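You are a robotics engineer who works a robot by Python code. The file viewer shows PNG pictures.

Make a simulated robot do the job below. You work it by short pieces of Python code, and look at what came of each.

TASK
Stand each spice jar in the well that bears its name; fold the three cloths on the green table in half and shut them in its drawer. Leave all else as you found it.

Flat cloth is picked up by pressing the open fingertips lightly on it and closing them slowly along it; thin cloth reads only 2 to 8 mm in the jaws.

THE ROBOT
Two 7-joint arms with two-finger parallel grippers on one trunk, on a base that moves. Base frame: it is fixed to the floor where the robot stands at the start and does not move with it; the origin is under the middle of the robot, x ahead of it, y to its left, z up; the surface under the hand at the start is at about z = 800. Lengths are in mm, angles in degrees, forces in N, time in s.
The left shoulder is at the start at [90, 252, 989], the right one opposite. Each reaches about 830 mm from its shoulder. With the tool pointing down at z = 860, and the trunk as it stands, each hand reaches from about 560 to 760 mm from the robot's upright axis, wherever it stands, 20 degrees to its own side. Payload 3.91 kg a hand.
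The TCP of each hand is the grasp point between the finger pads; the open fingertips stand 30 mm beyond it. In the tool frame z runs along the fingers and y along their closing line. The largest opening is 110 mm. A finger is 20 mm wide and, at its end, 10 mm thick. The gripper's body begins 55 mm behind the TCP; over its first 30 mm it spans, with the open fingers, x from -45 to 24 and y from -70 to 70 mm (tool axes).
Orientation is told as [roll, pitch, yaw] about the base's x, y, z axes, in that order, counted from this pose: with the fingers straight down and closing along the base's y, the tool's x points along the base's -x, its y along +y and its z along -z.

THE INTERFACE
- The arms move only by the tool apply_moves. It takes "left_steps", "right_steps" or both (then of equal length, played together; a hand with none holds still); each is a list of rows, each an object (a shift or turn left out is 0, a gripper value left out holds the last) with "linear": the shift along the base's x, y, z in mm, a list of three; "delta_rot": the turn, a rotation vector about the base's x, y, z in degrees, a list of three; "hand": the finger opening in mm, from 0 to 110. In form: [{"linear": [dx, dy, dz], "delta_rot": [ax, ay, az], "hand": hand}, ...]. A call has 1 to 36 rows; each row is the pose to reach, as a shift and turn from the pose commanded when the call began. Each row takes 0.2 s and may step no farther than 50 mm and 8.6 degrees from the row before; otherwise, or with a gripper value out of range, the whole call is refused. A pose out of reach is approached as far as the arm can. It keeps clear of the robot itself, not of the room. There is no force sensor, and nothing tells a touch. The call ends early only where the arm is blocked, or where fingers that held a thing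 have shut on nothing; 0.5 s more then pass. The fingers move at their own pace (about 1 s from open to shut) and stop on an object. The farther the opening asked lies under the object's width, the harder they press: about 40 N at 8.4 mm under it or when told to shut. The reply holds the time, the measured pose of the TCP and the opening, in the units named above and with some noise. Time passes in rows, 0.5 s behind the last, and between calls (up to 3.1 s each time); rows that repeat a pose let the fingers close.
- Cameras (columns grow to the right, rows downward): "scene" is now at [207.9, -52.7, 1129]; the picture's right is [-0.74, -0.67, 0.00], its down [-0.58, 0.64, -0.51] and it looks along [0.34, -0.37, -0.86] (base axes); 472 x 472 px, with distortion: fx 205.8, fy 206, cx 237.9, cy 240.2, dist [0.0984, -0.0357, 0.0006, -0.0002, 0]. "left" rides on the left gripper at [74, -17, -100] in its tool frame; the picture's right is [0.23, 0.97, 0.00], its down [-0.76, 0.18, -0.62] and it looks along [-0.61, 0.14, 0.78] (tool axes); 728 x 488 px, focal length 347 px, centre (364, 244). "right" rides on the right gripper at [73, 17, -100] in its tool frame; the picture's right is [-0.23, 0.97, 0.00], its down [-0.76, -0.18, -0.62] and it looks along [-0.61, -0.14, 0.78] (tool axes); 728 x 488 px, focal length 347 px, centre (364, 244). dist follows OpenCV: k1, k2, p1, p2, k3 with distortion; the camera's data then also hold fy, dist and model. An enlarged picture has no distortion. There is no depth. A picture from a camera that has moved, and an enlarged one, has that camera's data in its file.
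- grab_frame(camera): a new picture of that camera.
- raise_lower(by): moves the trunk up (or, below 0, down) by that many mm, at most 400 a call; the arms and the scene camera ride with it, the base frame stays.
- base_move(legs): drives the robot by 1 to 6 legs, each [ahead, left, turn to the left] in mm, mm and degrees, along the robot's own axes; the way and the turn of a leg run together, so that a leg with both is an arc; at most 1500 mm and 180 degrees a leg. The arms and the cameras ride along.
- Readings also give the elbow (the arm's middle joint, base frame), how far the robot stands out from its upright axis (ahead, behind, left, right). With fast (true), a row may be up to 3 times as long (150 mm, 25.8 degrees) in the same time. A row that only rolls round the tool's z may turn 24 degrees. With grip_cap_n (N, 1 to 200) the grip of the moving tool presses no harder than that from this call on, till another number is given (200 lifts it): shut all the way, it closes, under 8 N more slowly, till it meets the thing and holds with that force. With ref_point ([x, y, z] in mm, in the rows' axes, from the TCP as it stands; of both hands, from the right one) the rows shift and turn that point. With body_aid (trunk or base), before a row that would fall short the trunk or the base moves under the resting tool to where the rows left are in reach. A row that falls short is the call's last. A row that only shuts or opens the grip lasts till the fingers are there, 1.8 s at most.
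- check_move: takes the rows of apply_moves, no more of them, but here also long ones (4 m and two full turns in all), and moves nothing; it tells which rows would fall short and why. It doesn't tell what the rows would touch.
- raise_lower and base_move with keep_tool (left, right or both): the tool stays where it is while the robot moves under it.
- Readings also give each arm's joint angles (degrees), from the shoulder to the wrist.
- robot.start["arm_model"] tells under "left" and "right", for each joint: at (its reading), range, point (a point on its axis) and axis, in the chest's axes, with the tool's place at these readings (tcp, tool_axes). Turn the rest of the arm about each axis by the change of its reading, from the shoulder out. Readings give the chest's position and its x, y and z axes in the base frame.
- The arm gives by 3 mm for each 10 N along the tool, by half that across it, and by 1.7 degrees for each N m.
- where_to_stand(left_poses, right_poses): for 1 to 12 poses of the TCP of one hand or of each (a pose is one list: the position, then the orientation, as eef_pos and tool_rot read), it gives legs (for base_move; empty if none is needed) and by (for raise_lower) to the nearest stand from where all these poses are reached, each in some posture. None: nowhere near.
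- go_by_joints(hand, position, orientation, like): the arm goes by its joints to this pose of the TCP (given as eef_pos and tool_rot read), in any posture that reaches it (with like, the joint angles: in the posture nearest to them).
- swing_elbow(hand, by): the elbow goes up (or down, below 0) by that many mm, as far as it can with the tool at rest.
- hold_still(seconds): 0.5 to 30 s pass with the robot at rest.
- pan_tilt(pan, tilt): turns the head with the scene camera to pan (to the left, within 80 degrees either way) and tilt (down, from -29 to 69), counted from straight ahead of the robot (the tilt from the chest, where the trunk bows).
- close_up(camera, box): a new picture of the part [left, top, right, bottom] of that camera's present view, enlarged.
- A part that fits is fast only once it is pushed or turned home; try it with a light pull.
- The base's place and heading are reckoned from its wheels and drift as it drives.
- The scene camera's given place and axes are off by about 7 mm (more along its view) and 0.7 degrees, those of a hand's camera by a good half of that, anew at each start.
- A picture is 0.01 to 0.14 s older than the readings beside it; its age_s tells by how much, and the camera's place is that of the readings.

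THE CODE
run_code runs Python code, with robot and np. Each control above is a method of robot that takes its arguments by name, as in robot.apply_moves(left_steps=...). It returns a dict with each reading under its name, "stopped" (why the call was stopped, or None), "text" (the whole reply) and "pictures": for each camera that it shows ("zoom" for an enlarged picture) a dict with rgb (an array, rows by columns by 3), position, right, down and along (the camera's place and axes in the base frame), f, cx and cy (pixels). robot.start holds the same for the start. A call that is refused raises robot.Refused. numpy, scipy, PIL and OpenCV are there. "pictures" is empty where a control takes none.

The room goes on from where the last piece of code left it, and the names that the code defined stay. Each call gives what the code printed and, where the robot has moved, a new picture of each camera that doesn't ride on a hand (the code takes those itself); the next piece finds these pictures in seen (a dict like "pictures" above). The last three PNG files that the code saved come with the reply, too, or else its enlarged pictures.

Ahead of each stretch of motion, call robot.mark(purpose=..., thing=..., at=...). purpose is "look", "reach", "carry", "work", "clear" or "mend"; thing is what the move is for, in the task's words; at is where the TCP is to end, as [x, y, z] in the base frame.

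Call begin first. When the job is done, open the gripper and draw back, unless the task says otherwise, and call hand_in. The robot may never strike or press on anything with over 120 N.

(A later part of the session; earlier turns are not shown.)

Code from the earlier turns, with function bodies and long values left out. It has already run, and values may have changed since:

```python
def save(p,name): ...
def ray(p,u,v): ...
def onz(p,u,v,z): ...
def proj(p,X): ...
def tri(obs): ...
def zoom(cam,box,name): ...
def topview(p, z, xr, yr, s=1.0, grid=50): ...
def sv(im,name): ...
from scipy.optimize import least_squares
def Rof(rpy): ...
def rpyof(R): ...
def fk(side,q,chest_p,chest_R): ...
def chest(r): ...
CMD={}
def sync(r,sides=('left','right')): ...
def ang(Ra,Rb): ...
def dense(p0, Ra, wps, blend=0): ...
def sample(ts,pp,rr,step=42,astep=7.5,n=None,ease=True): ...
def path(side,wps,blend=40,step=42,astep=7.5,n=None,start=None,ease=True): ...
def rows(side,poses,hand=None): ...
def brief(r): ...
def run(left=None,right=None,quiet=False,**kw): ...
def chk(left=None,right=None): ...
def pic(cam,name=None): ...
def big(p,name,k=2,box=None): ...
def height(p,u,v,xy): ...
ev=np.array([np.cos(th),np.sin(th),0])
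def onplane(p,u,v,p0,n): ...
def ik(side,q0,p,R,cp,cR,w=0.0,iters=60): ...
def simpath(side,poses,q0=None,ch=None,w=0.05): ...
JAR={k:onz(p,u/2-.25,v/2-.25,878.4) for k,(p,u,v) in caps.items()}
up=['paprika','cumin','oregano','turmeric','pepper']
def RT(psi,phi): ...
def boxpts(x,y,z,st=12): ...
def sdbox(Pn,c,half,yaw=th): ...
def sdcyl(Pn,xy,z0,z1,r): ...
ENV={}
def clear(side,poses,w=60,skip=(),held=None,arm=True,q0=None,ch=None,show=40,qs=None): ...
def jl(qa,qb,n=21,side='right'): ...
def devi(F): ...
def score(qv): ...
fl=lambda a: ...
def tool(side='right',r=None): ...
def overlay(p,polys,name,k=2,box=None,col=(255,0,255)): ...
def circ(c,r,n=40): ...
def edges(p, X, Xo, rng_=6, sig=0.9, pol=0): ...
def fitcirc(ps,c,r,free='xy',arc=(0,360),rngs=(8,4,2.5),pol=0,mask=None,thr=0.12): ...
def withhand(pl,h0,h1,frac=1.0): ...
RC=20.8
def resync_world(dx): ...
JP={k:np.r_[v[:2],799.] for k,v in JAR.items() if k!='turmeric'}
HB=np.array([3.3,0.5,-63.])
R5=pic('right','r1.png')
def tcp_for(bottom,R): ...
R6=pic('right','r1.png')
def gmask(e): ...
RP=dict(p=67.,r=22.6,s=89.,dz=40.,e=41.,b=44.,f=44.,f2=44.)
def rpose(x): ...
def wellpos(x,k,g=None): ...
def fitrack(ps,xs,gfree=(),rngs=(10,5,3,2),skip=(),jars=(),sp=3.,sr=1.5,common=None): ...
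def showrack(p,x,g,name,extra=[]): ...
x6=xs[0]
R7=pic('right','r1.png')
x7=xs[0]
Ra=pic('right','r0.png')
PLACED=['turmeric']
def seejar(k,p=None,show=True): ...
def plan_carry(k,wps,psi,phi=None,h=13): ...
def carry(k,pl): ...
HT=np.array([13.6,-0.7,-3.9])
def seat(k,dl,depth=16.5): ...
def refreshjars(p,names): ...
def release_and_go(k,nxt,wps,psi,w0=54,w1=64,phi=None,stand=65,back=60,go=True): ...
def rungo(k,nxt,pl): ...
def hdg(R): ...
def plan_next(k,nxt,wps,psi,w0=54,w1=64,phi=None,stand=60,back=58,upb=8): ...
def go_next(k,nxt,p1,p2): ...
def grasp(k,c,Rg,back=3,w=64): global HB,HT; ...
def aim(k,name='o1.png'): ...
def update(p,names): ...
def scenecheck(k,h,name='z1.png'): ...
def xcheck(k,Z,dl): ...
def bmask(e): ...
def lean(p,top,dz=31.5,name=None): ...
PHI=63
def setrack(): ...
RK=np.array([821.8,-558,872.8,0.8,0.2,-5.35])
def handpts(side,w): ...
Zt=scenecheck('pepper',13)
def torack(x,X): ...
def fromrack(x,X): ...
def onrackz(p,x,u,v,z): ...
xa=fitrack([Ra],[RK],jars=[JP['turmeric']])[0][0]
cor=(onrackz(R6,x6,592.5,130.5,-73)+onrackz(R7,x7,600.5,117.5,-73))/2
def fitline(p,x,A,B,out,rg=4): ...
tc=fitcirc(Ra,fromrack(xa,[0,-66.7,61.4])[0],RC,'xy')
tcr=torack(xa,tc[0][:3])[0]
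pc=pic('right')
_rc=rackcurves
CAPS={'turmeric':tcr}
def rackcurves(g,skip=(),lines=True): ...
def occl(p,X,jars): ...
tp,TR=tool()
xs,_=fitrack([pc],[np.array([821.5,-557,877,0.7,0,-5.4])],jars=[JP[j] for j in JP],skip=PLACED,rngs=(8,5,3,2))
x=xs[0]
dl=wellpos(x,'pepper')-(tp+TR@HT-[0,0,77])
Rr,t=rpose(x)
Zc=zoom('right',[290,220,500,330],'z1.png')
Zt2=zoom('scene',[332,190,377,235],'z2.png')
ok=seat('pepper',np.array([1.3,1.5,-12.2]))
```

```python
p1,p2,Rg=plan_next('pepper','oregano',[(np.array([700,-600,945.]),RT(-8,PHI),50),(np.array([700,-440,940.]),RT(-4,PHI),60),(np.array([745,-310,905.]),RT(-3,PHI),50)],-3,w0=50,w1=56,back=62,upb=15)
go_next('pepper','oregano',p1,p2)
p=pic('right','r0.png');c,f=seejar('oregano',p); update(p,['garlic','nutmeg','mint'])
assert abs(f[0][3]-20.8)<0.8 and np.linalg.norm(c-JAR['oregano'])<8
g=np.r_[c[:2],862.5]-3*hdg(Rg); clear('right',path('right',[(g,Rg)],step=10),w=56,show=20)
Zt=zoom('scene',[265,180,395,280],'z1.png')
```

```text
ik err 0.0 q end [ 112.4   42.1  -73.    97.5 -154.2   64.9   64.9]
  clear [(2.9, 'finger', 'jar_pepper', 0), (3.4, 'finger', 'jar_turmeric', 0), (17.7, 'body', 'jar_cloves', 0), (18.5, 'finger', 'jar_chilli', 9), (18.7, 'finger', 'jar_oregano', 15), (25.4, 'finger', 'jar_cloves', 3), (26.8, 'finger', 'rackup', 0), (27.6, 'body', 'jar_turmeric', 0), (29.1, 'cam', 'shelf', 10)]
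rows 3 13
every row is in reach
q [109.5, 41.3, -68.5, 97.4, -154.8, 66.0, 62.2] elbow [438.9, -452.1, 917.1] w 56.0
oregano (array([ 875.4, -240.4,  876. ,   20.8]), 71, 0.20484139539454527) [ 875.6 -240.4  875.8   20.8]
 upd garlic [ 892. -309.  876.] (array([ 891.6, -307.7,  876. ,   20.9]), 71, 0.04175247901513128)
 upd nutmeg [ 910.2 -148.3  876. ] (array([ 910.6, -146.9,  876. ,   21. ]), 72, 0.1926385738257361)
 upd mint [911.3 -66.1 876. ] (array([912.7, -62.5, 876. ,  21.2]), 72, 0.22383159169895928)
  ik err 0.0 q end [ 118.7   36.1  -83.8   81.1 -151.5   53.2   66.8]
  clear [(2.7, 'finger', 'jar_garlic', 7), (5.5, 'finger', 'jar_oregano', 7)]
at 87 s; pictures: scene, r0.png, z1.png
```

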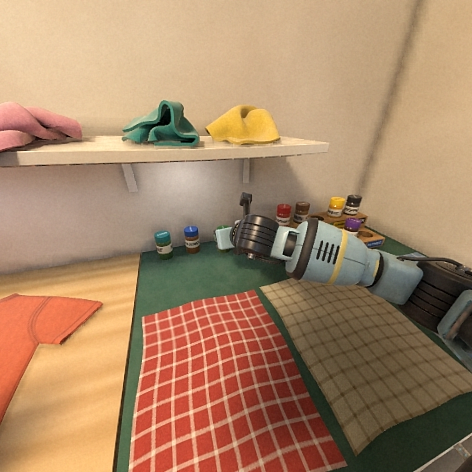

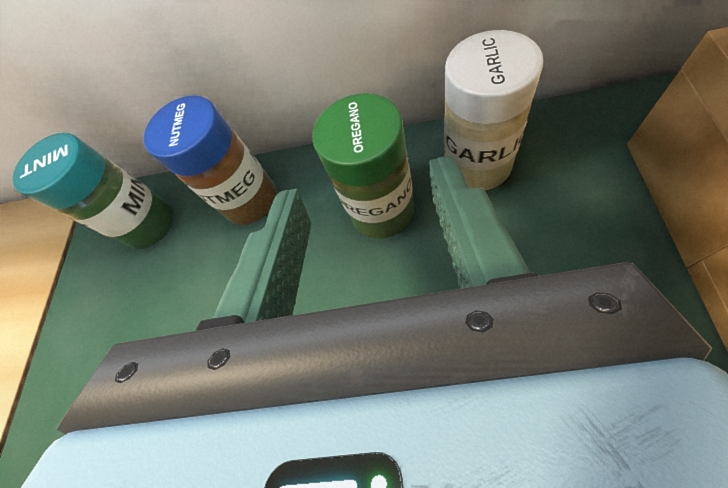

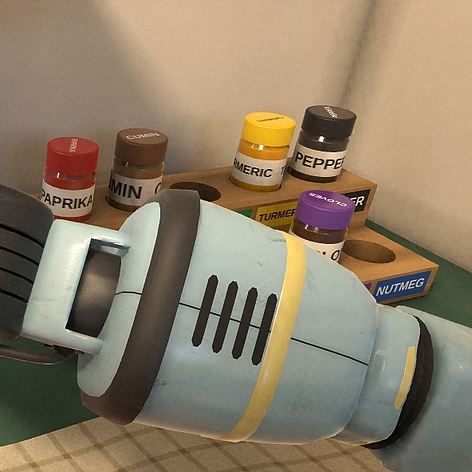

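```python
p=grasp('oregano',c,Rg,w=53); update(p,['garlic','nutmeg','mint'])
g=CMD['right'][0]
pl=plan_carry('oregano',[(g+[-45,2,25],Rg,25),(np.array([700,-370,905.]),RT(-4,PHI),70),(np.array([672,-500,940.]),RT(-5,PHI),40),(np.array([700,-548,962.]),RT(-5.4,PHI),25),(np.array([780,-555,958.]),RT(-5.4,PHI),20)],-5.4,h=16)
```

```text
ik err 0.0 q end [ 115.    35.6  -77.8   81.1 -153.    54.8   63.2]
  clear [(4.0, 'finger', 'jar_oregano', 3), (4.1, 'finger', 'jar_garlic', 3)]
width 41.0 HT [14.  -1.2 -3.7] [14.3 -1.1 -4. ] (72, 0.2143798766272248) elbow [459.8, -418.0, 910.0]
 upd garlic [ 891.6 -307.7  876. ] (array([ 892. , -308.8,  876. ,   21.2]), 71, 0.20873673399249038)
 upd nutmeg [ 910.6 -146.9  876. ] (array([ 911.3, -145. ,  876. ,   21.4]), 72, 0.2066256017481749)
  ik err 0.0 q end [ 117.3   64.   -65.6   71.1 -113.2   42.    15.2]
  clear [(7.7, 'held', 'table', 0), (8.2, 'finger', 'jar_turmeric', 13), (10.0, 'finger', 'jar_cumin', 13), (14.3, 'held', 'racklo', 5), (16.0, 'held', 'rackup', 13), (16.6, 'finger', 'jar_garlic', 0), (24.3, 'held', 'jar_cumin', 13), (24.4, 'held', 'jar_turmeric', 13), (24.9, 'held', 'jar_chilli', 8), (25.4, 'finger', 'jar_chilli', 7)]
rows 14 hover [ 818.6 -558.9  951.6]
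every row is in reach
at 88 s; pictures: scene, r1.png
```

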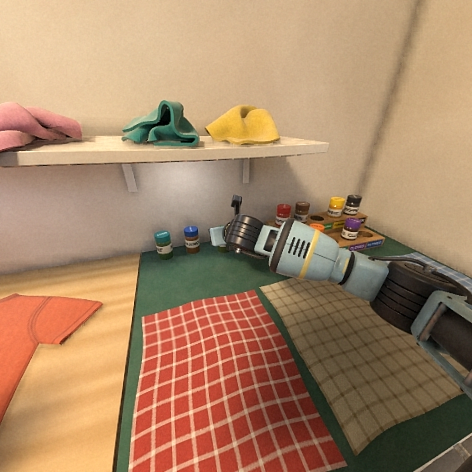

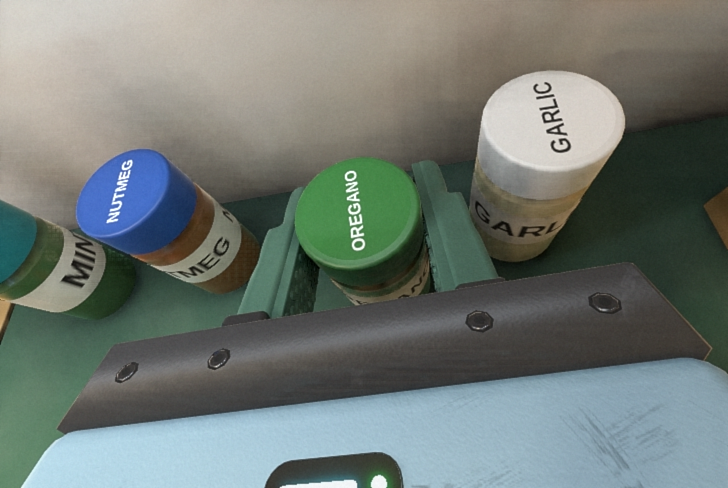

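```python
robot.mark(purpose="carry",thing="oregano jar",at=fl(pl[-1][0]-[0,0,32]))
pa=path('right',[(g+[-45,2,25],Rg,25),(np.array([700,-370,905.]),RT(-4,PHI),70),(np.array([672,-500,940.]),RT(-5,PHI),40),(np.array([695,-546,960.]),RT(-5.4,PHI))])
clear('right',pa,w=41,held=HB,show=25)
r=run(right=pa,quiet=True)
pm=pic('right','r1.png')
xs,_=fitrack([pm],[RK],jars=[JP[j] for j in JP],skip=PLACED,rngs=(10,5,3,2)); xm=xs[0]; print(xm,fitrack.n)
for k in ['paprika','cumin','turmeric','pepper','cloves','chilli']:
    try:
        f=fitcirc(pm,wellpos(xm,k)+[0,0,61.4],RC,'xy',mask=gmask,rngs=(6,3,2)); print(k,torack(xm,f[0][:3])[0]-torack(xm,wellpos(xm,k))[0],f[1:])
        if f[1]>55 and k in up: CAPS[k]=torack(xm,f[0][:3])[0]
    except Exception as e: print(k,'no')
showrack(pm,xm,RP,'o1.png')
```

```text
ik err 0.0 q end [ 113.4   86.4  -65.6  102.3 -116.3   43.3   31. ]
  clear [(7.8, 'held', 'table', 0), (14.7, 'held', 'racklo', 5), (16.7, 'finger', 'jar_garlic', 0)]
[ 823.  -557.3  872.8    0.8    0.1   -5.4] 212
paprika [-2.6 -0.9 61.4] (72, 0.21034777401632368)
cumin [-2.1 -0.7 61.4] (71, 0.22863673479538674)
turmeric [-1.8  1.  61.4] (71, 0.20099430353874412)
pepper [-3.   0.9 61.4] (36, 0.23185217084999554)
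cloves [-1.4  0.6 61.4] (55, 0.2967334110300616)
chilli [-0.1 -1.9 61.4] (25, 0.19237502777444002)
at 91 s; pictures: scene, r1.png, o1.png
```

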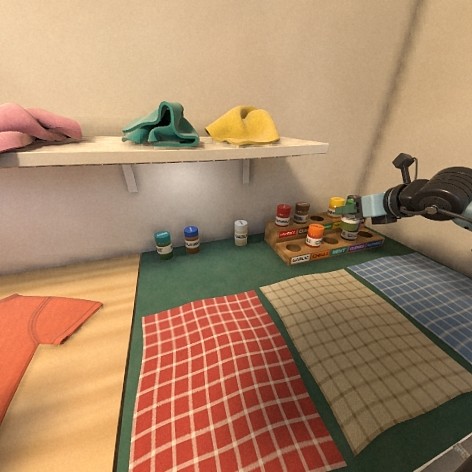

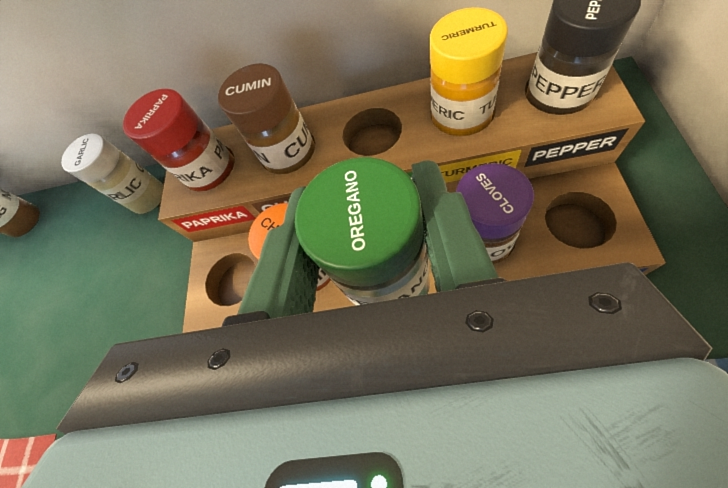

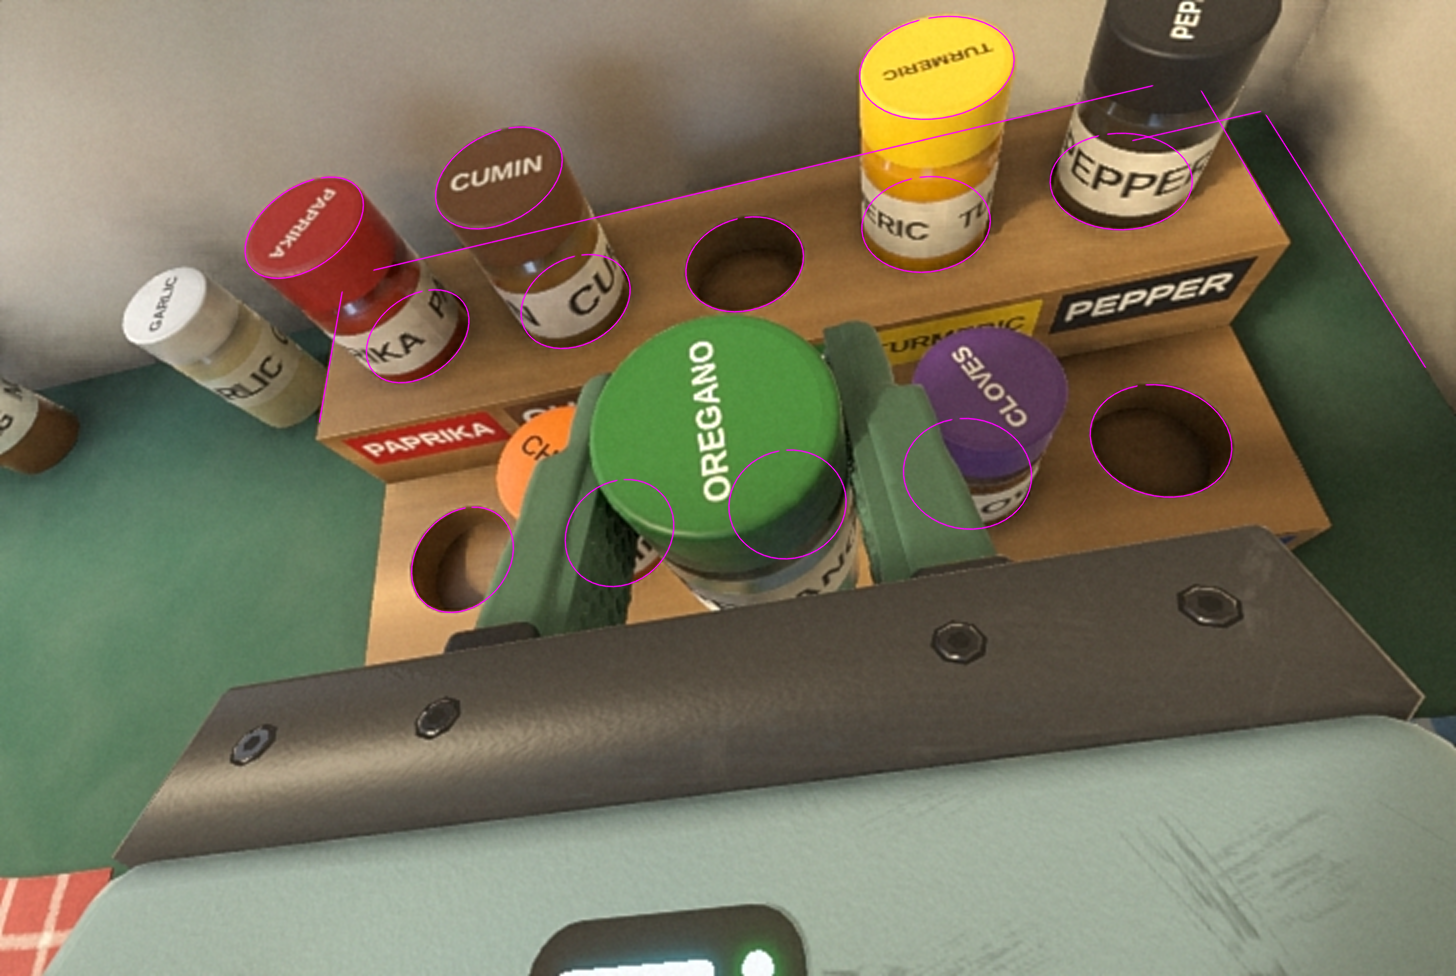

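```python
for k in ['paprika','cumin','turmeric']:
    f=fitcirc(pm,wellpos(xm,k)+[0,0,60.0],RC,'xy',mask=gmask,rngs=(6,3,2)); CAPS[k]=torack(xm,f[0][:3])[0]; print(k,CAPS[k]-torack(xm,wellpos(xm,k))[0])
pl=plan_carry('oregano',[(np.array([780,-555,958.]),RT(-5.4,PHI),20)],-5.4,h=16)
dl=carry('oregano',pl)
Zt=scenecheck('oregano',13)
try: xcheck('oregano',Zt,dl)
except Exception as e: print(e)
```

```text
paprika [-0.8  0.7 60. ]
cumin [-0.2  0.2 60. ]
turmeric [ 0.1  0.5 60. ]
  ik err 0.0 q end [ 111.5   62.6  -56.4   71.1 -116.    44.7   13.4]
  clear [(8.2, 'finger', 'jar_turmeric', 3), (10.0, 'finger', 'jar_cumin', 3), (16.0, 'held', 'rackup', 3), (24.3, 'held', 'jar_cumin', 3), (24.4, 'held', 'jar_turmeric', 3), (26.8, 'held', 'jar_chilli', 0), (27.6, 'held', 'jar_cloves', 1)]
rows 4 hover [ 818.6 -558.9  951.6]
every row is in reach
q [114.3, 63.4, -60.8, 71.1, -114.2, 43.4, 14.2] elbow [350.8, -539.2, 963.0] err [-0.1 -0.1  0.5]
jar in hand moved [ 0.9  0.4 -1.6]
rack [ 817.6 -557.2  875.6    0.5    3.7   -5.6] 114 0.29 corr [ -4.1   1.  -13.7]
scene: jar offset,width [(-1.5, 43.7), (-2.1, 42.3), (-1.8, 41.8), (-1.4, 42.9)] hand cam says 2.4 well fit (array([ 823.4, -571.4,  872.8,   22.8]), 72, 0.0034451175027660754)
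at 92 s; pictures: scene, o1.png, z1.png
```

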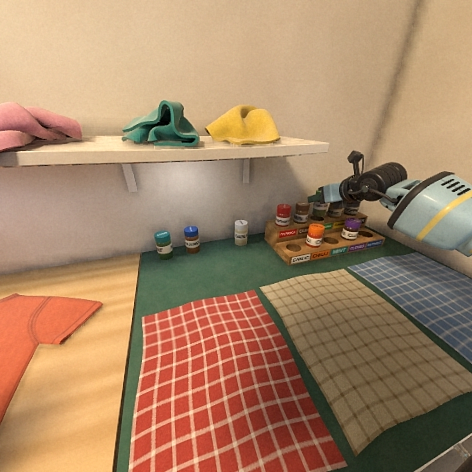

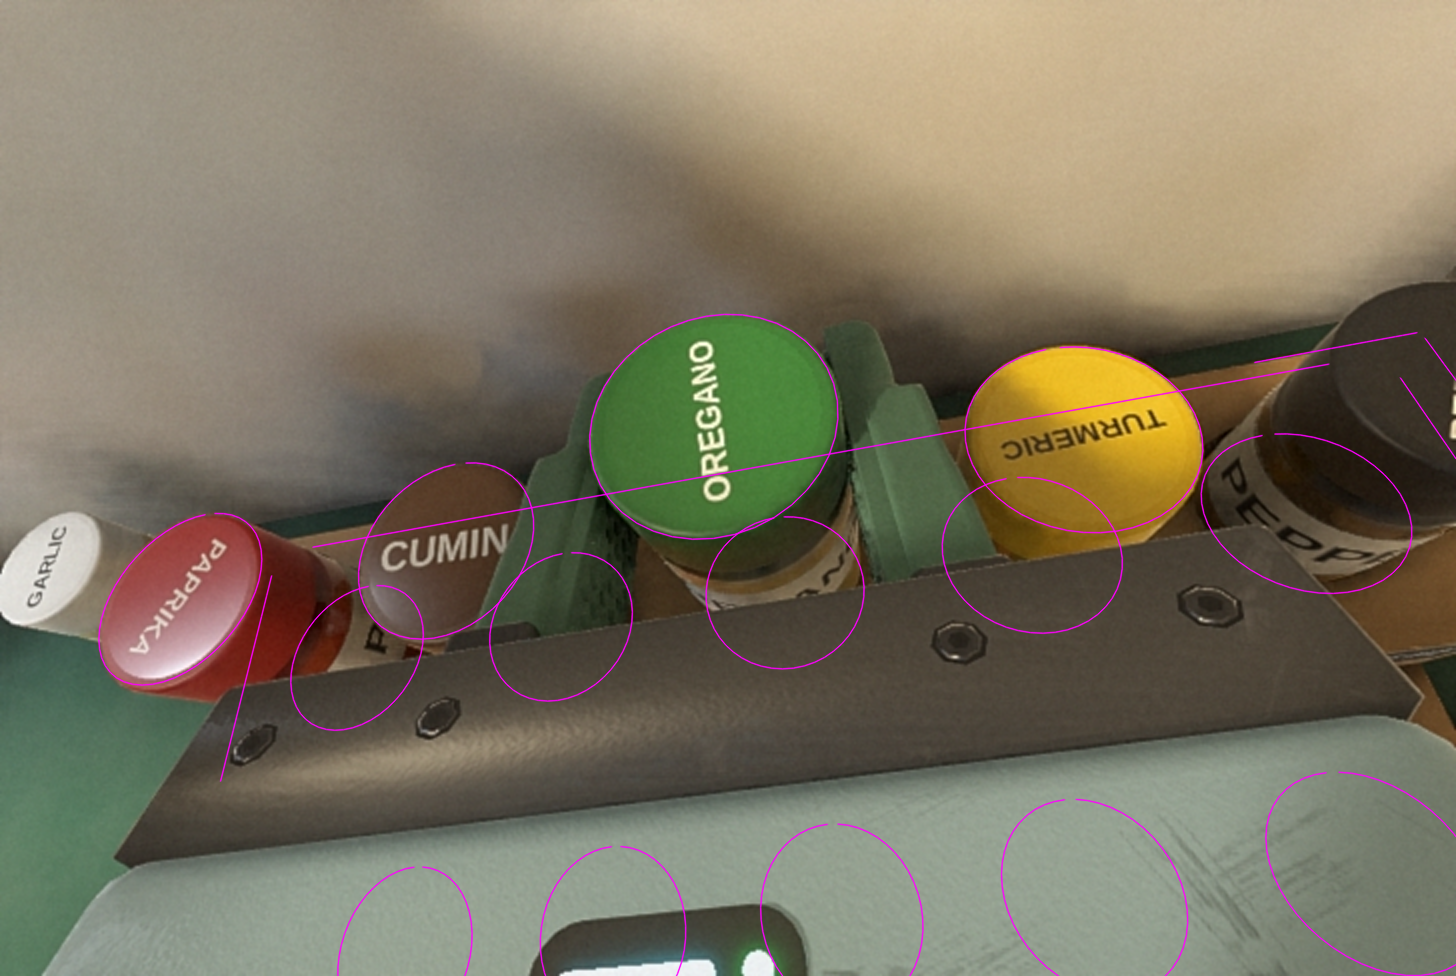

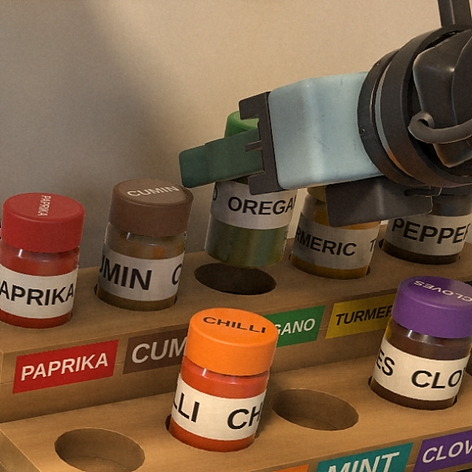

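```python
def fitpos(p,x0,rngs=(6,4,3,2),skipc=('tB',)):
    x=np.array(x0,float); jars=[JP[j] for j in JP]
    for rg in rngs:
        R,t=rpose(x); D=[]
        for nm,X,Xo,pol in rackcurves(RP,PLACED):
            Xw=X@R.T+t
            if nm in skipc or ((Xw-p['position'])@p['along']).min()<20: continue
            e,n,s=edges(p,Xw,Xo@R.T+t,rg,pol=pol); m=(s>0.15)&gmask(e)&gmask(proj(p,Xw))&~occl(p,Xw,jars)
            if m.any(): D.append((X[m],e[m],n[m],np.minimum(s[m],0.8)**.5))
        def res(v):
            R,t=rpose(v); out=np.concatenate([((np.atleast_2d(proj(p,X@R.T+t))-e)*n).sum(1)*s for X,e,n,s in D]); fitpos.n=len(out); fitpos.med=np.median(np.abs(out))
            return np.r_[np.sign(out)*np.sqrt(0.36*np.log1p(out**2/0.36)),(v[3:]-[0.8,0.15,-5.38])*6,(v[:3]-x0[:3])*0.15]
        x=least_squares(res,x).x
    return x
def aim(k,name='o1.png',x0=None):
    global pc,xh
    pc=pic('right'); tp,TR=tool()
    f=fitcirc(pc,tp+TR@HT,RC,'xyz',rngs=(5,3,2)); print('jar in hand moved',TR.T@(f[0][:3]-tp)-HT)
    xh=fitpos(pc,RK+[0,0,1.5,0,0,0] if x0 is None else x0,rngs=(8,6,4,3,2))
    dl=wellpos(xh,k)-(tp+TR@HT-[0,0,77]); print('rack',xh,fitpos.n,round(fitpos.med,2),'corr',dl)
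    showrack(pc,xh,RP,name,[circ(f[0][:3],RC)])
    return dl
dl=aim('oregano'); xcheck('oregano',Zt,dl)
def closeview(name='o2.png'):
    tp,TR=tool(); Rr,t=rpose(xh); Zc=zoom('right',[290,220,500,330],'z1.png')
    overlay(Zc,[c[1]@Rr.T+t for c in rackcurves(RP)]+[circ(tp+TR@HT-[0,0,h],21.5) for h in (31.5,57,74)],name)
closeview()
```

```text
jar in hand moved [ 0.9  0.4 -1.7]
rack [ 820.8 -557.5  875.     0.7    0.2   -5.3] 115 0.26 corr [ -0.9   0.7 -14.3]
scene: jar offset,width [(-1.5, 43.7), (-2.1, 42.3), (-1.8, 41.8), (-1.4, 42.9)] hand cam says 0.2 well fit (array([ 823.4, -571.4,  872.8,   22.8]), 72, 0.0034451175027660754)
at 92 s; pictures: o1.png, z1.png, o2.png
```

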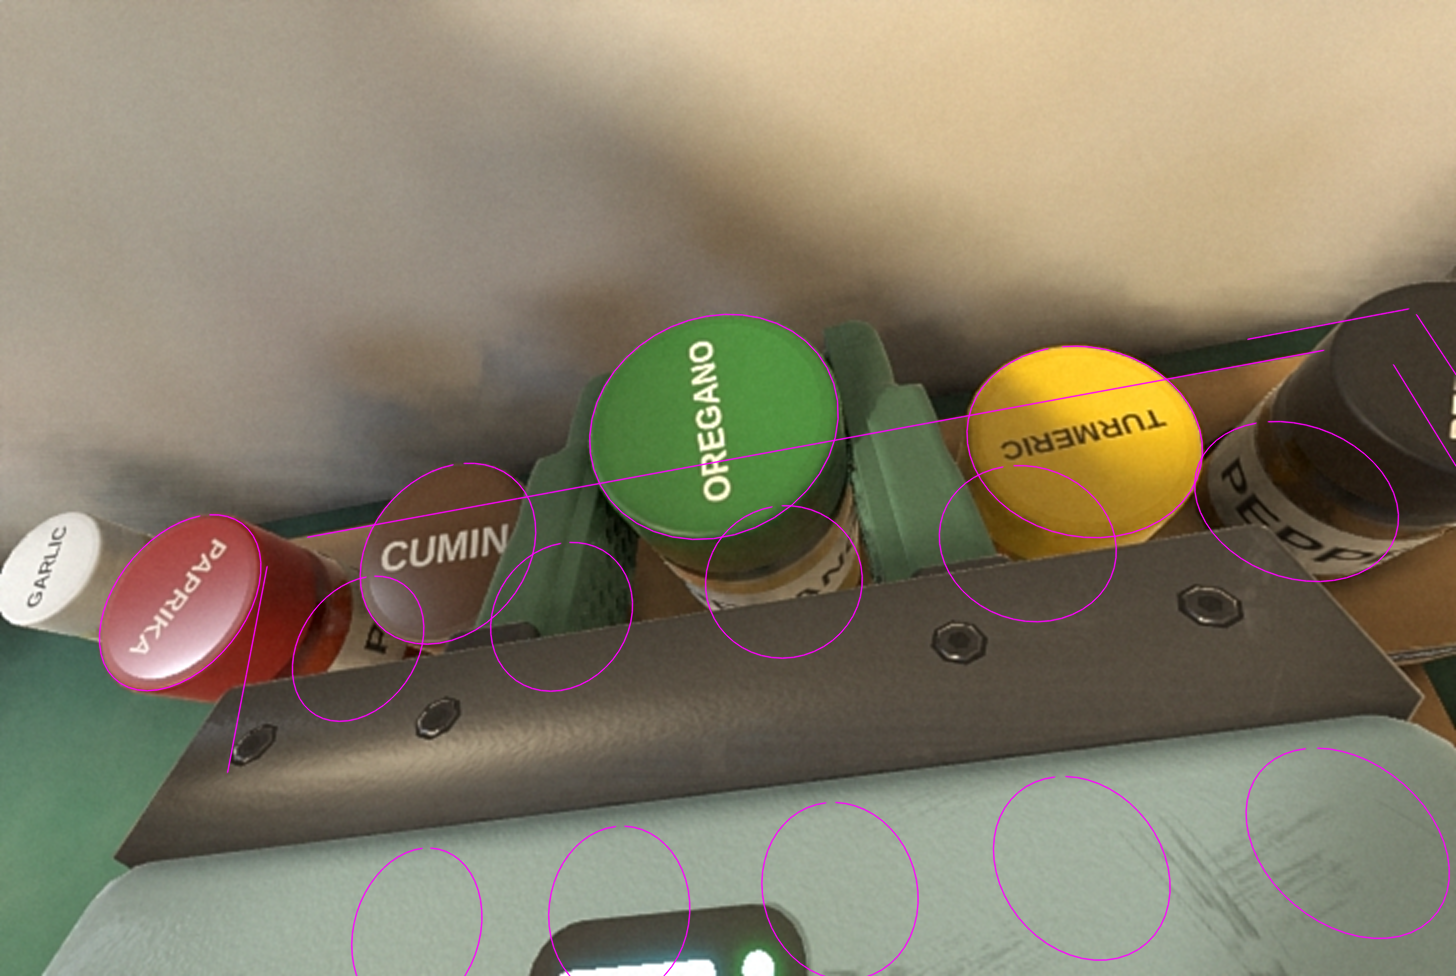

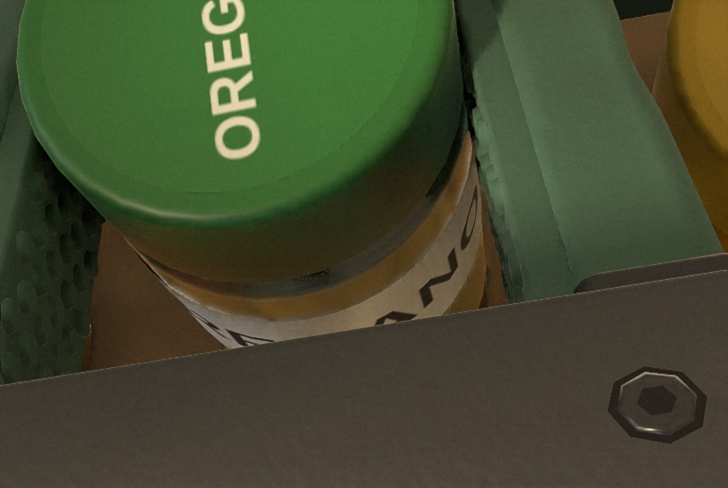

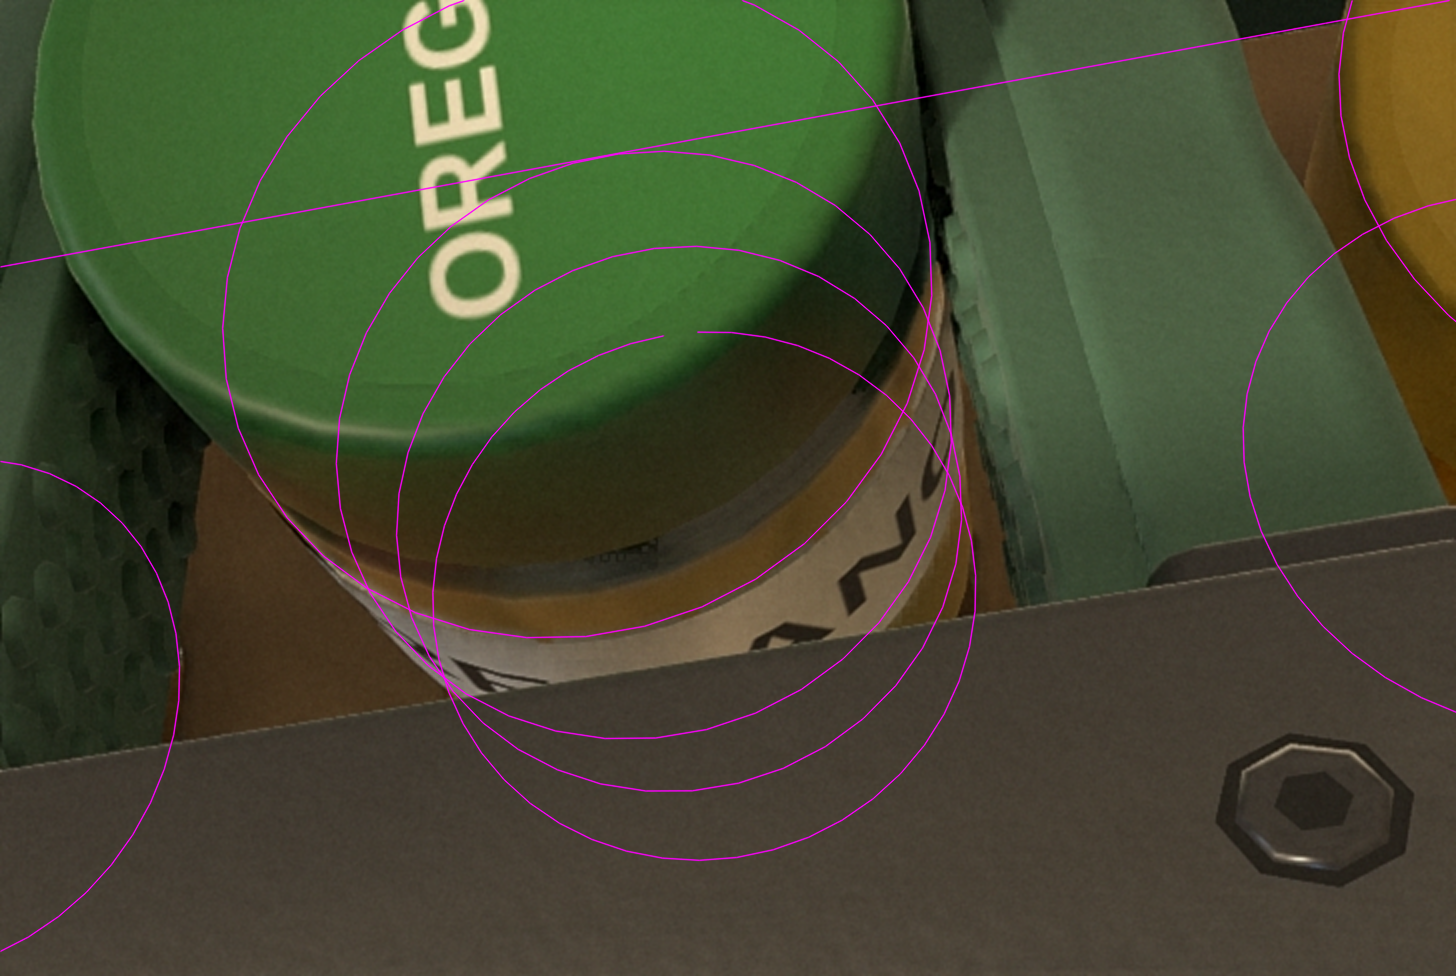

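```python
ok=seat('oregano',np.array([0.4,1.1,-14.3])); print(ok)
JAR['garlic']=np.array([892,-308.3,876.])
if ok:
    p1,p2,Rg=plan_next('oregano','garlic',[(np.array([725,-470,945.]),RT(-5,PHI),40),(np.array([745,-345,915.]),RT(-8,PHI),40)],-10,w0=49,w1=58,back=62,upb=15)
```

```text
seat err [ 0.4  0.1 -0.3] jar moved in hand [ 1.2  0.5 -1.9]
True
  ik err 0.0 q end [ 112.9   44.4  -72.6   92.3 -154.3   64.2   65.1]
  clear [(3.0, 'finger', 'jar_oregano', 0), (4.7, 'finger', 'jar_cumin', 0), (4.7, 'finger', 'jar_turmeric', 0), (16.2, 'finger', 'jar_chilli', 6), (19.1, 'finger', 'jar_garlic', 11), (19.1, 'finger', 'rackup', 9), (21.2, 'body', 'jar_chilli', 0), (21.2, 'body', 'jar_cloves', 0), (23.8, 'cam', 'shelf', 6)]
rows 3 9
every row is in reach
at 93 s; pictures: scene, r1.png
```

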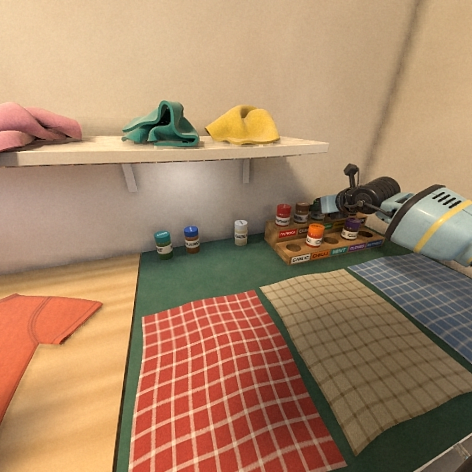

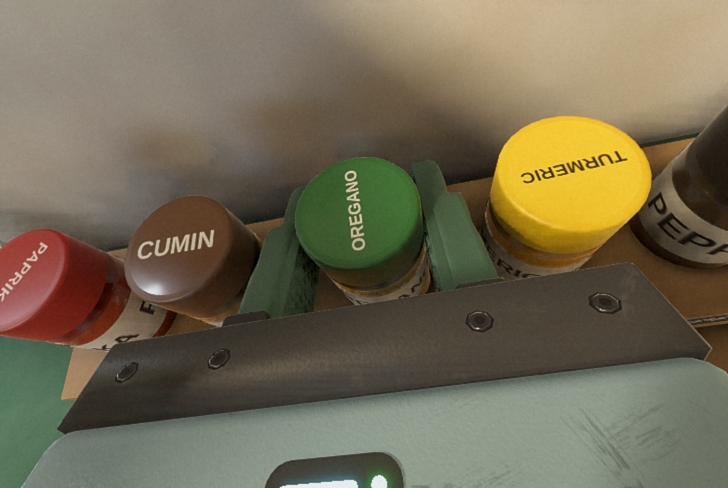

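```python
go_next('oregano','garlic',p1,p2)
p=pic('right','r0.png');c,f=seejar('garlic',p); update(p,['nutmeg','mint'])
assert abs(f[0][3]-20.8)<0.8 and np.linalg.norm(c-JAR['garlic'])<8
print('wall px',proj(p,[[931,-308,799],[940,-220,799]]))
g=np.r_[c[:2],862.5]-6*hdg(Rg); out=clear('right',path('right',[(g,Rg)],step=10),w=58,show=25)
overlay(p,[np.array([[923,-392,799],[945.5,-163,799]])],'o1.png')
```

```text
q [108.4, 43.2, -65.9, 92.0, -155.5, 65.3, 61.3] elbow [431.0, -461.0, 917.0] w 58.0
garlic (array([ 892.1, -307.1,  876. ,   21.1]), 72, 0.10657037357480492) [ 890.7 -307.1  877.5   20.8]
 upd nutmeg [ 911.3 -145.   876. ] (array([ 911.4, -144. ,  876. ,   21.3]), 72, 0.1942704566625008)
wall px [[367.2 163.6]
 [251.6 195.7]]
  ik err 0.0 q end [ 118.    38.5  -82.4   76.  -151.7   52.8   66.3]
  clear [(6.0, 'finger', 'jar_garlic', 6), (11.7, 'finger', 'backwall', 6), (19.6, 'body', 'rackup', 6)]
at 97 s; pictures: scene, r0.png, o1.png
```

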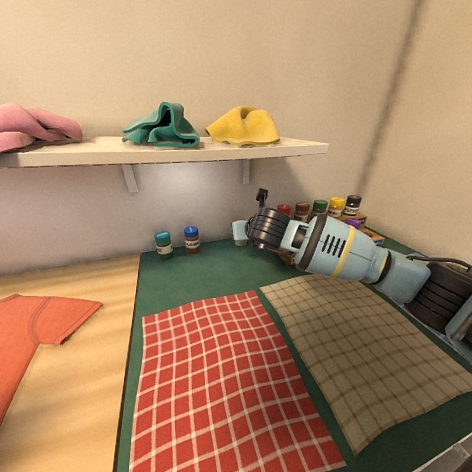

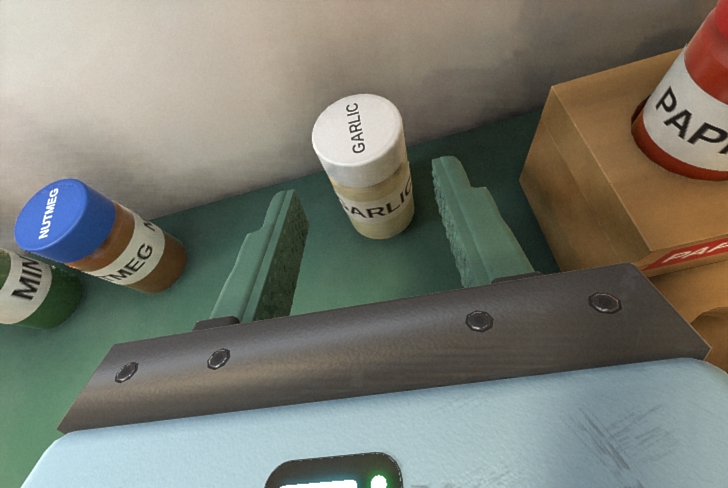

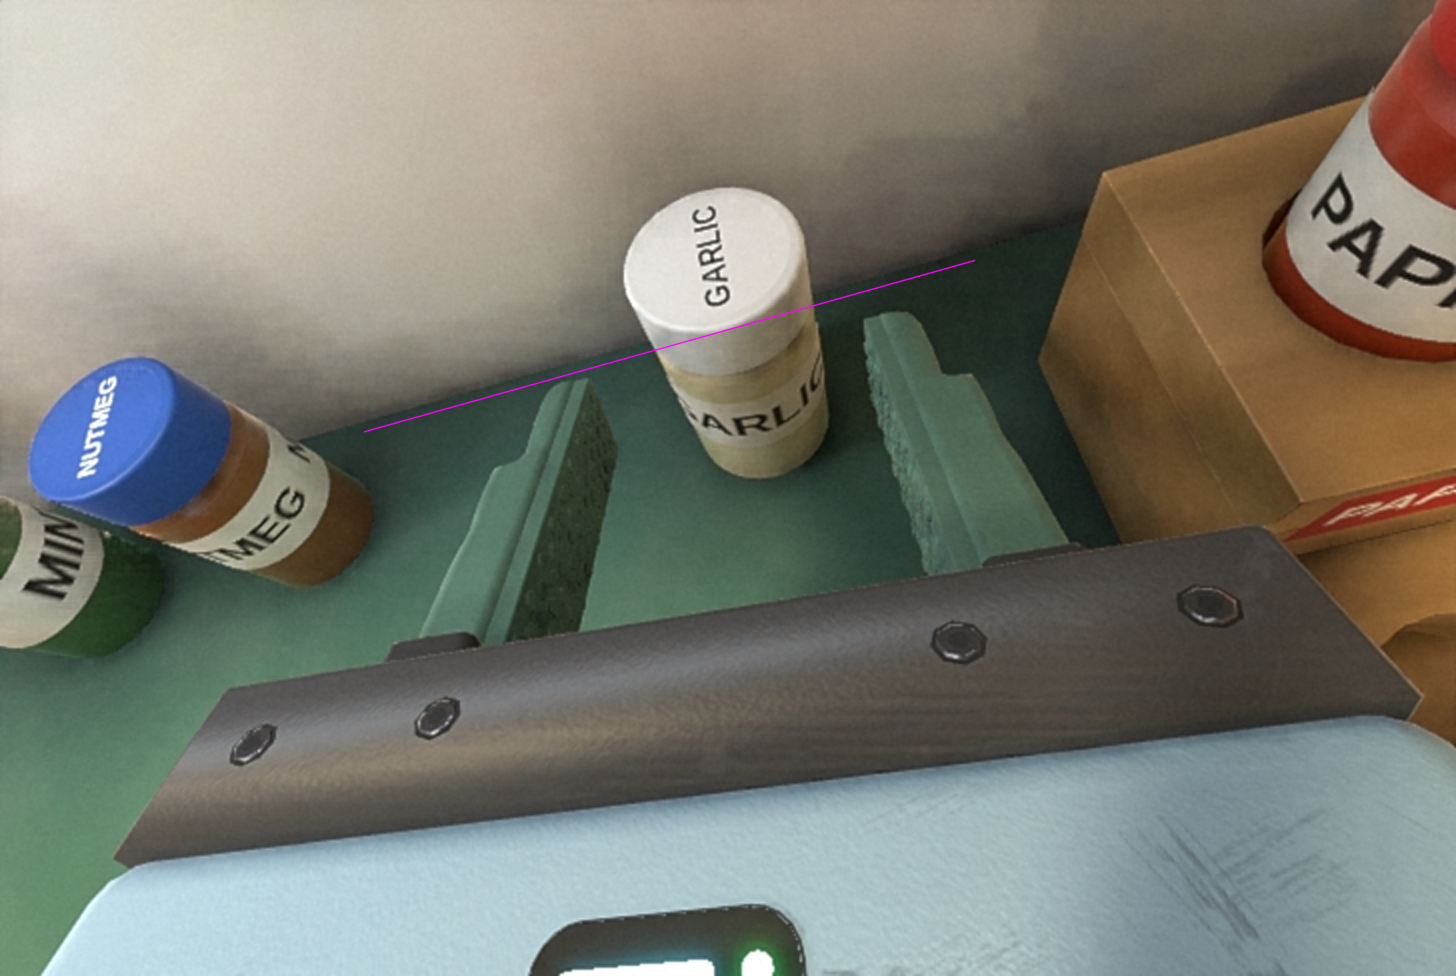

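```python
ENV['backwall']=lambda Pn: -(Pn-np.array([927,-392,0]))@ev
p=grasp('garlic',c,Rg,w=58); update(p,['nutmeg','mint'])
g=CMD['right'][0]
pl=plan_carry('garlic',[(g+[-40,4,25],Rg,25),(np.array([765,-320,912.]),RT(-7,PHI),35),(np.array([745,-375,914.]),RT(-5.4,PHI),25)],-5.4,h=14)
```

```text
ik err 0.0 q end [ 114.9   37.6  -76.9   75.  -152.9   53.7   62.8]
  clear [(6.0, 'finger', 'jar_garlic', 3), (12.7, 'finger', 'backwall', 3)]
width 41.0 HT [13.9 -0.9 -4.6] [14.4 -0.7 -5.4] (72, 0.2291505704453039) elbow [454.0, -427.1, 912.1]
  ik err 0.0 q end [ 111.2   69.8  -69.7  106.7 -141.    52.4   55.4]
  clear [(8.0, 'finger', 'jar_chilli', 6), (9.0, 'held', 'table', 0), (15.8, 'held', 'racklo', 6), (19.0, 'held', 'rackup', 6), (20.3, 'body', 'rackup', 0), (24.1, 'finger', 'rackup', 6), (24.1, 'held', 'jar_chilli', 6)]
rows 7 hover [ 751.5 -417.7  909. ]
every row is in reach
at 99 s; pictures: scene, r1.png
```

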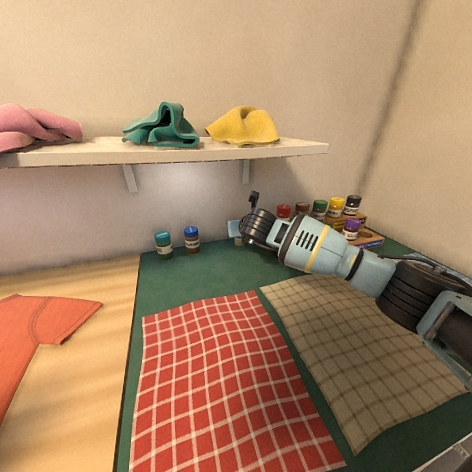

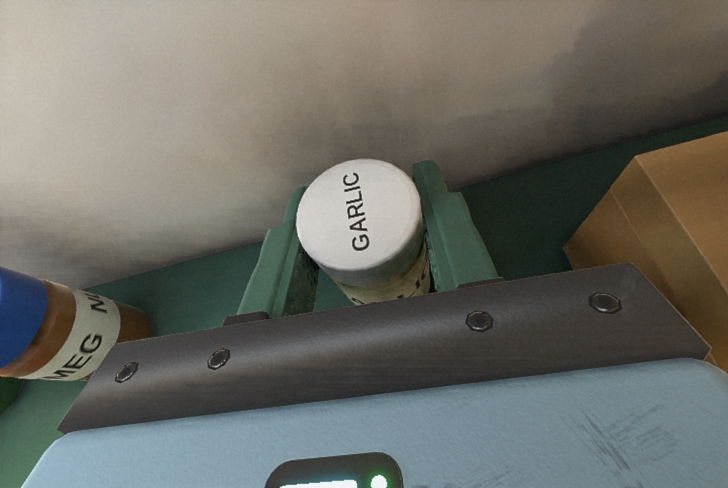

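```python
x5=fitrack([R5],[RK],rngs=(8,5,3,2))[0][0]
Y=2*RP['p']+RP['e']
for p_,x_ in ((pm,xm),(R5,x5)):
    a=fitline(p_,x_,np.array([-40.5,Y-5,0]),np.array([-40.5,Y-50,0]),[1,0,0],3); a2=fitline(p_,x_,np.array([-40.5,-Y+5,0]),np.array([-40.5,-Y+70,0]),[1,0,0],3)
    b=fitline(p_,x_,np.array([-50,Y,-42.5]),np.array([-105,Y,-42.5]),[0,1,0],3); c_=fitline(p_,x_,np.array([-50,-Y,-42.5]),np.array([-115,-Y,-42.5]),[0,1,0],3)
    print(np.median(a[:,0]),np.median(a2[:,0]),np.median(b[:,1]),np.median(c_[:,1]),Y)
_rc2=rackcurves
def rackcurves(g,skip=(),lines=True):
    C=_rc2(g,skip,lines); t=np.linspace(0.02,0.98,60)[:,None]; t2=np.linspace(0.05,0.95,20)[:,None]
    X=np.array([-40.3,Y,0])+np.array([0,-2*Y,0])*t; C.append(('uf',X,X+[1,0,0],0))
    for s in (1,-1):
        X=np.array([-42,s*Y,-42.5])+np.array([-77,0,0])*t2; C.append(('lo',X,X+[0,1,0],0))
    return C
dl=carry('garlic',pl)
Zt=scenecheck('garlic',13,'z2.png')
try: xcheck('garlic',Zt,dl)
except Exception as e: print(e)
```

```text
-40.456687518470204 -42.591426657903504 171.9283952788816 -172.00998169752538 171.7
-40.531092182273 -42.47082785516615 171.66370700839485 -171.83846385720108 171.7
q [104.7, 68.9, -61.5, 106.9, -141.2, 54.0, 52.8] elbow [317.8, -554.1, 945.0] err [-0.4 -0.1  0.5]
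jar in hand moved [ 0.2  0.5 -0.4]
rack [ 822.6 -559.7  871.     0.7    0.1   -5.3] 113 0.22 corr [  1.1  -1.8 -16.7]
scene: jar offset,width [(-0.1, 42.9), (-0.1, 43.0), (-0.1, 43.0), (-0.1, 43.9)] hand cam says 0.6 well fit (array([ 753.3, -423.8,  832.5,   22.8]), 72, 0.009240401533318371)
at 100 s; pictures: scene, o1.png, z2.png
```

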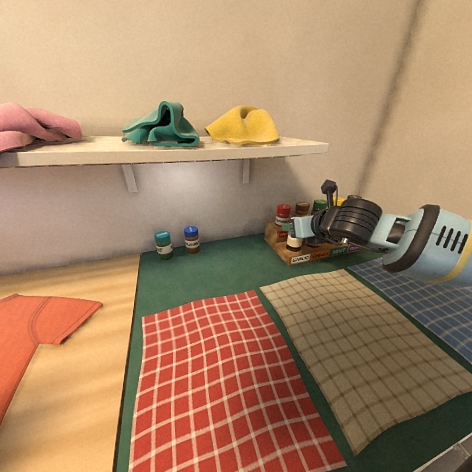

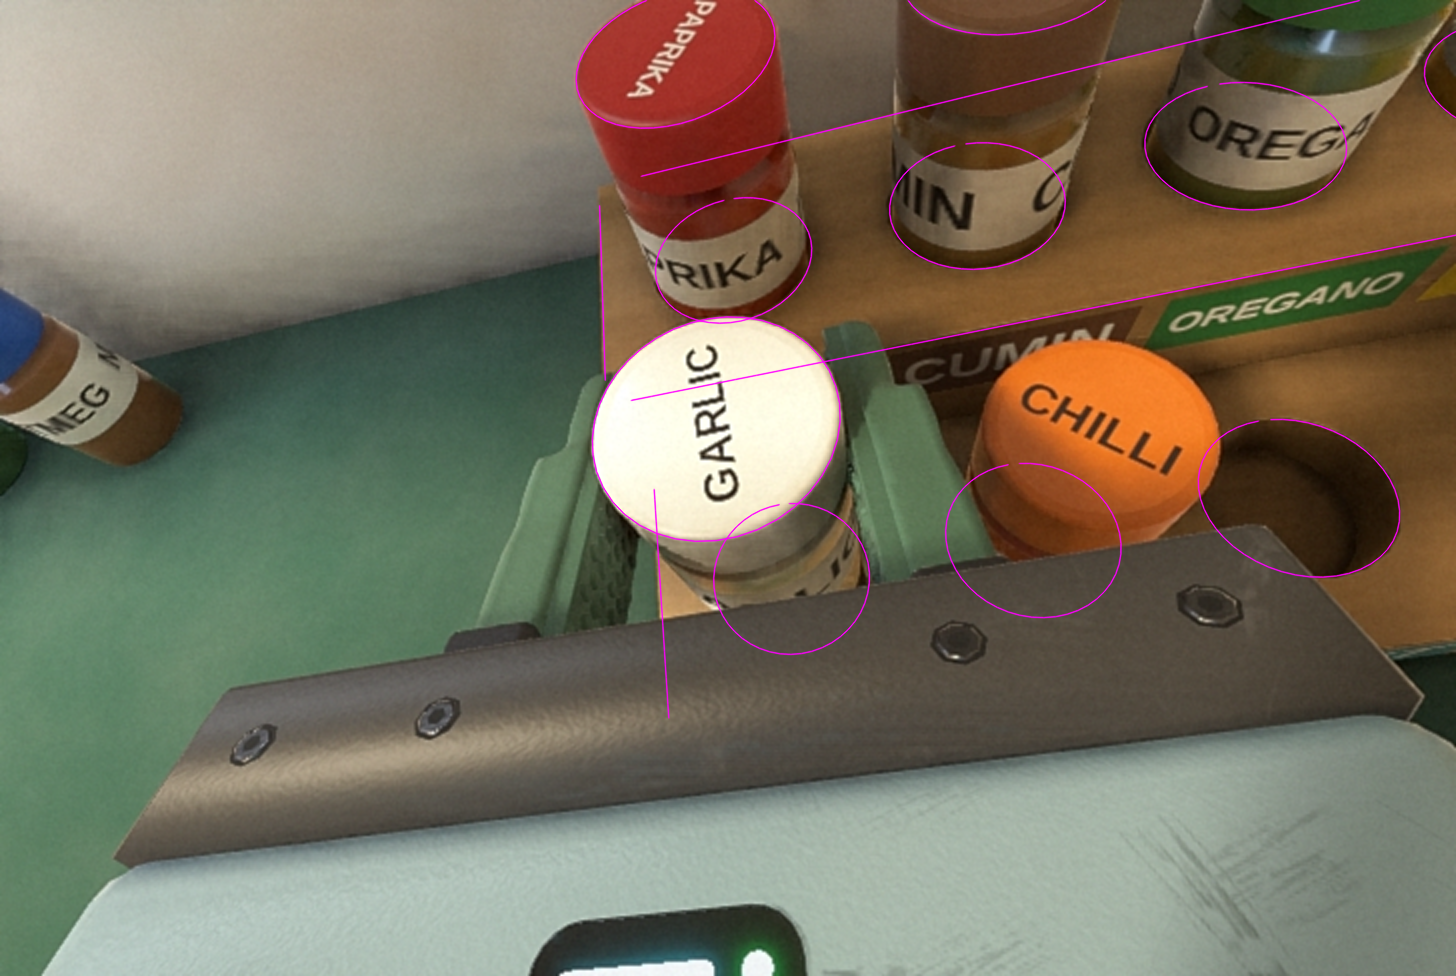

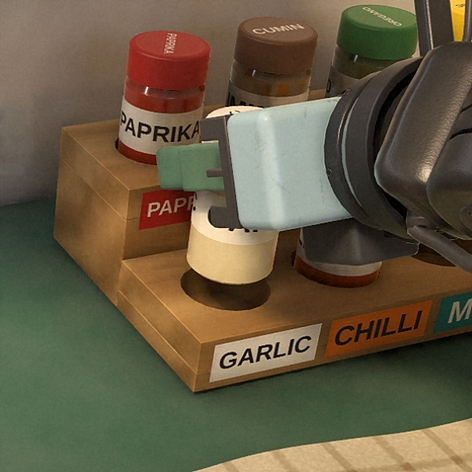

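```python
ok=seat('garlic',np.array([1.6,-1.3,-16.2])); print(ok)
JAR['nutmeg']=np.array([910.5,-147,876.]);JP['nutmeg']=np.r_[JAR['nutmeg'][:2],799]
JAR['mint']=np.array([911.6,-65,876.]);JP['mint']=np.r_[JAR['mint'][:2],799]
if ok:
    p1,p2,Rg=plan_next('garlic','nutmeg',[(np.array([712,-345,890.]),RT(-3,PHI),40)],2,w0=49,w1=60,back=64,upb=10)
```

```text
seat err [-0.2 -0.1  0.7] jar moved in hand [ 0.6  0.4 -0.8]
True
  ik err 0.0 q end [ 116.3   28.8  -77.2   85.3 -153.6   61.4   64.2]
  clear [(1.0, 'finger', 'jar_garlic', 0), (2.7, 'finger', 'jar_chilli', 0), (9.1, 'finger', 'rackup', 0), (20.1, 'finger', 'jar_nutmeg', 11), (23.1, 'finger', 'racklo', 0), (27.7, 'body', 'jar_garlic', 0), (28.3, 'body', 'jar_chilli', 0)]
rows 3 9
every row is in reach
at 102 s; pictures: scene, r1.png
```

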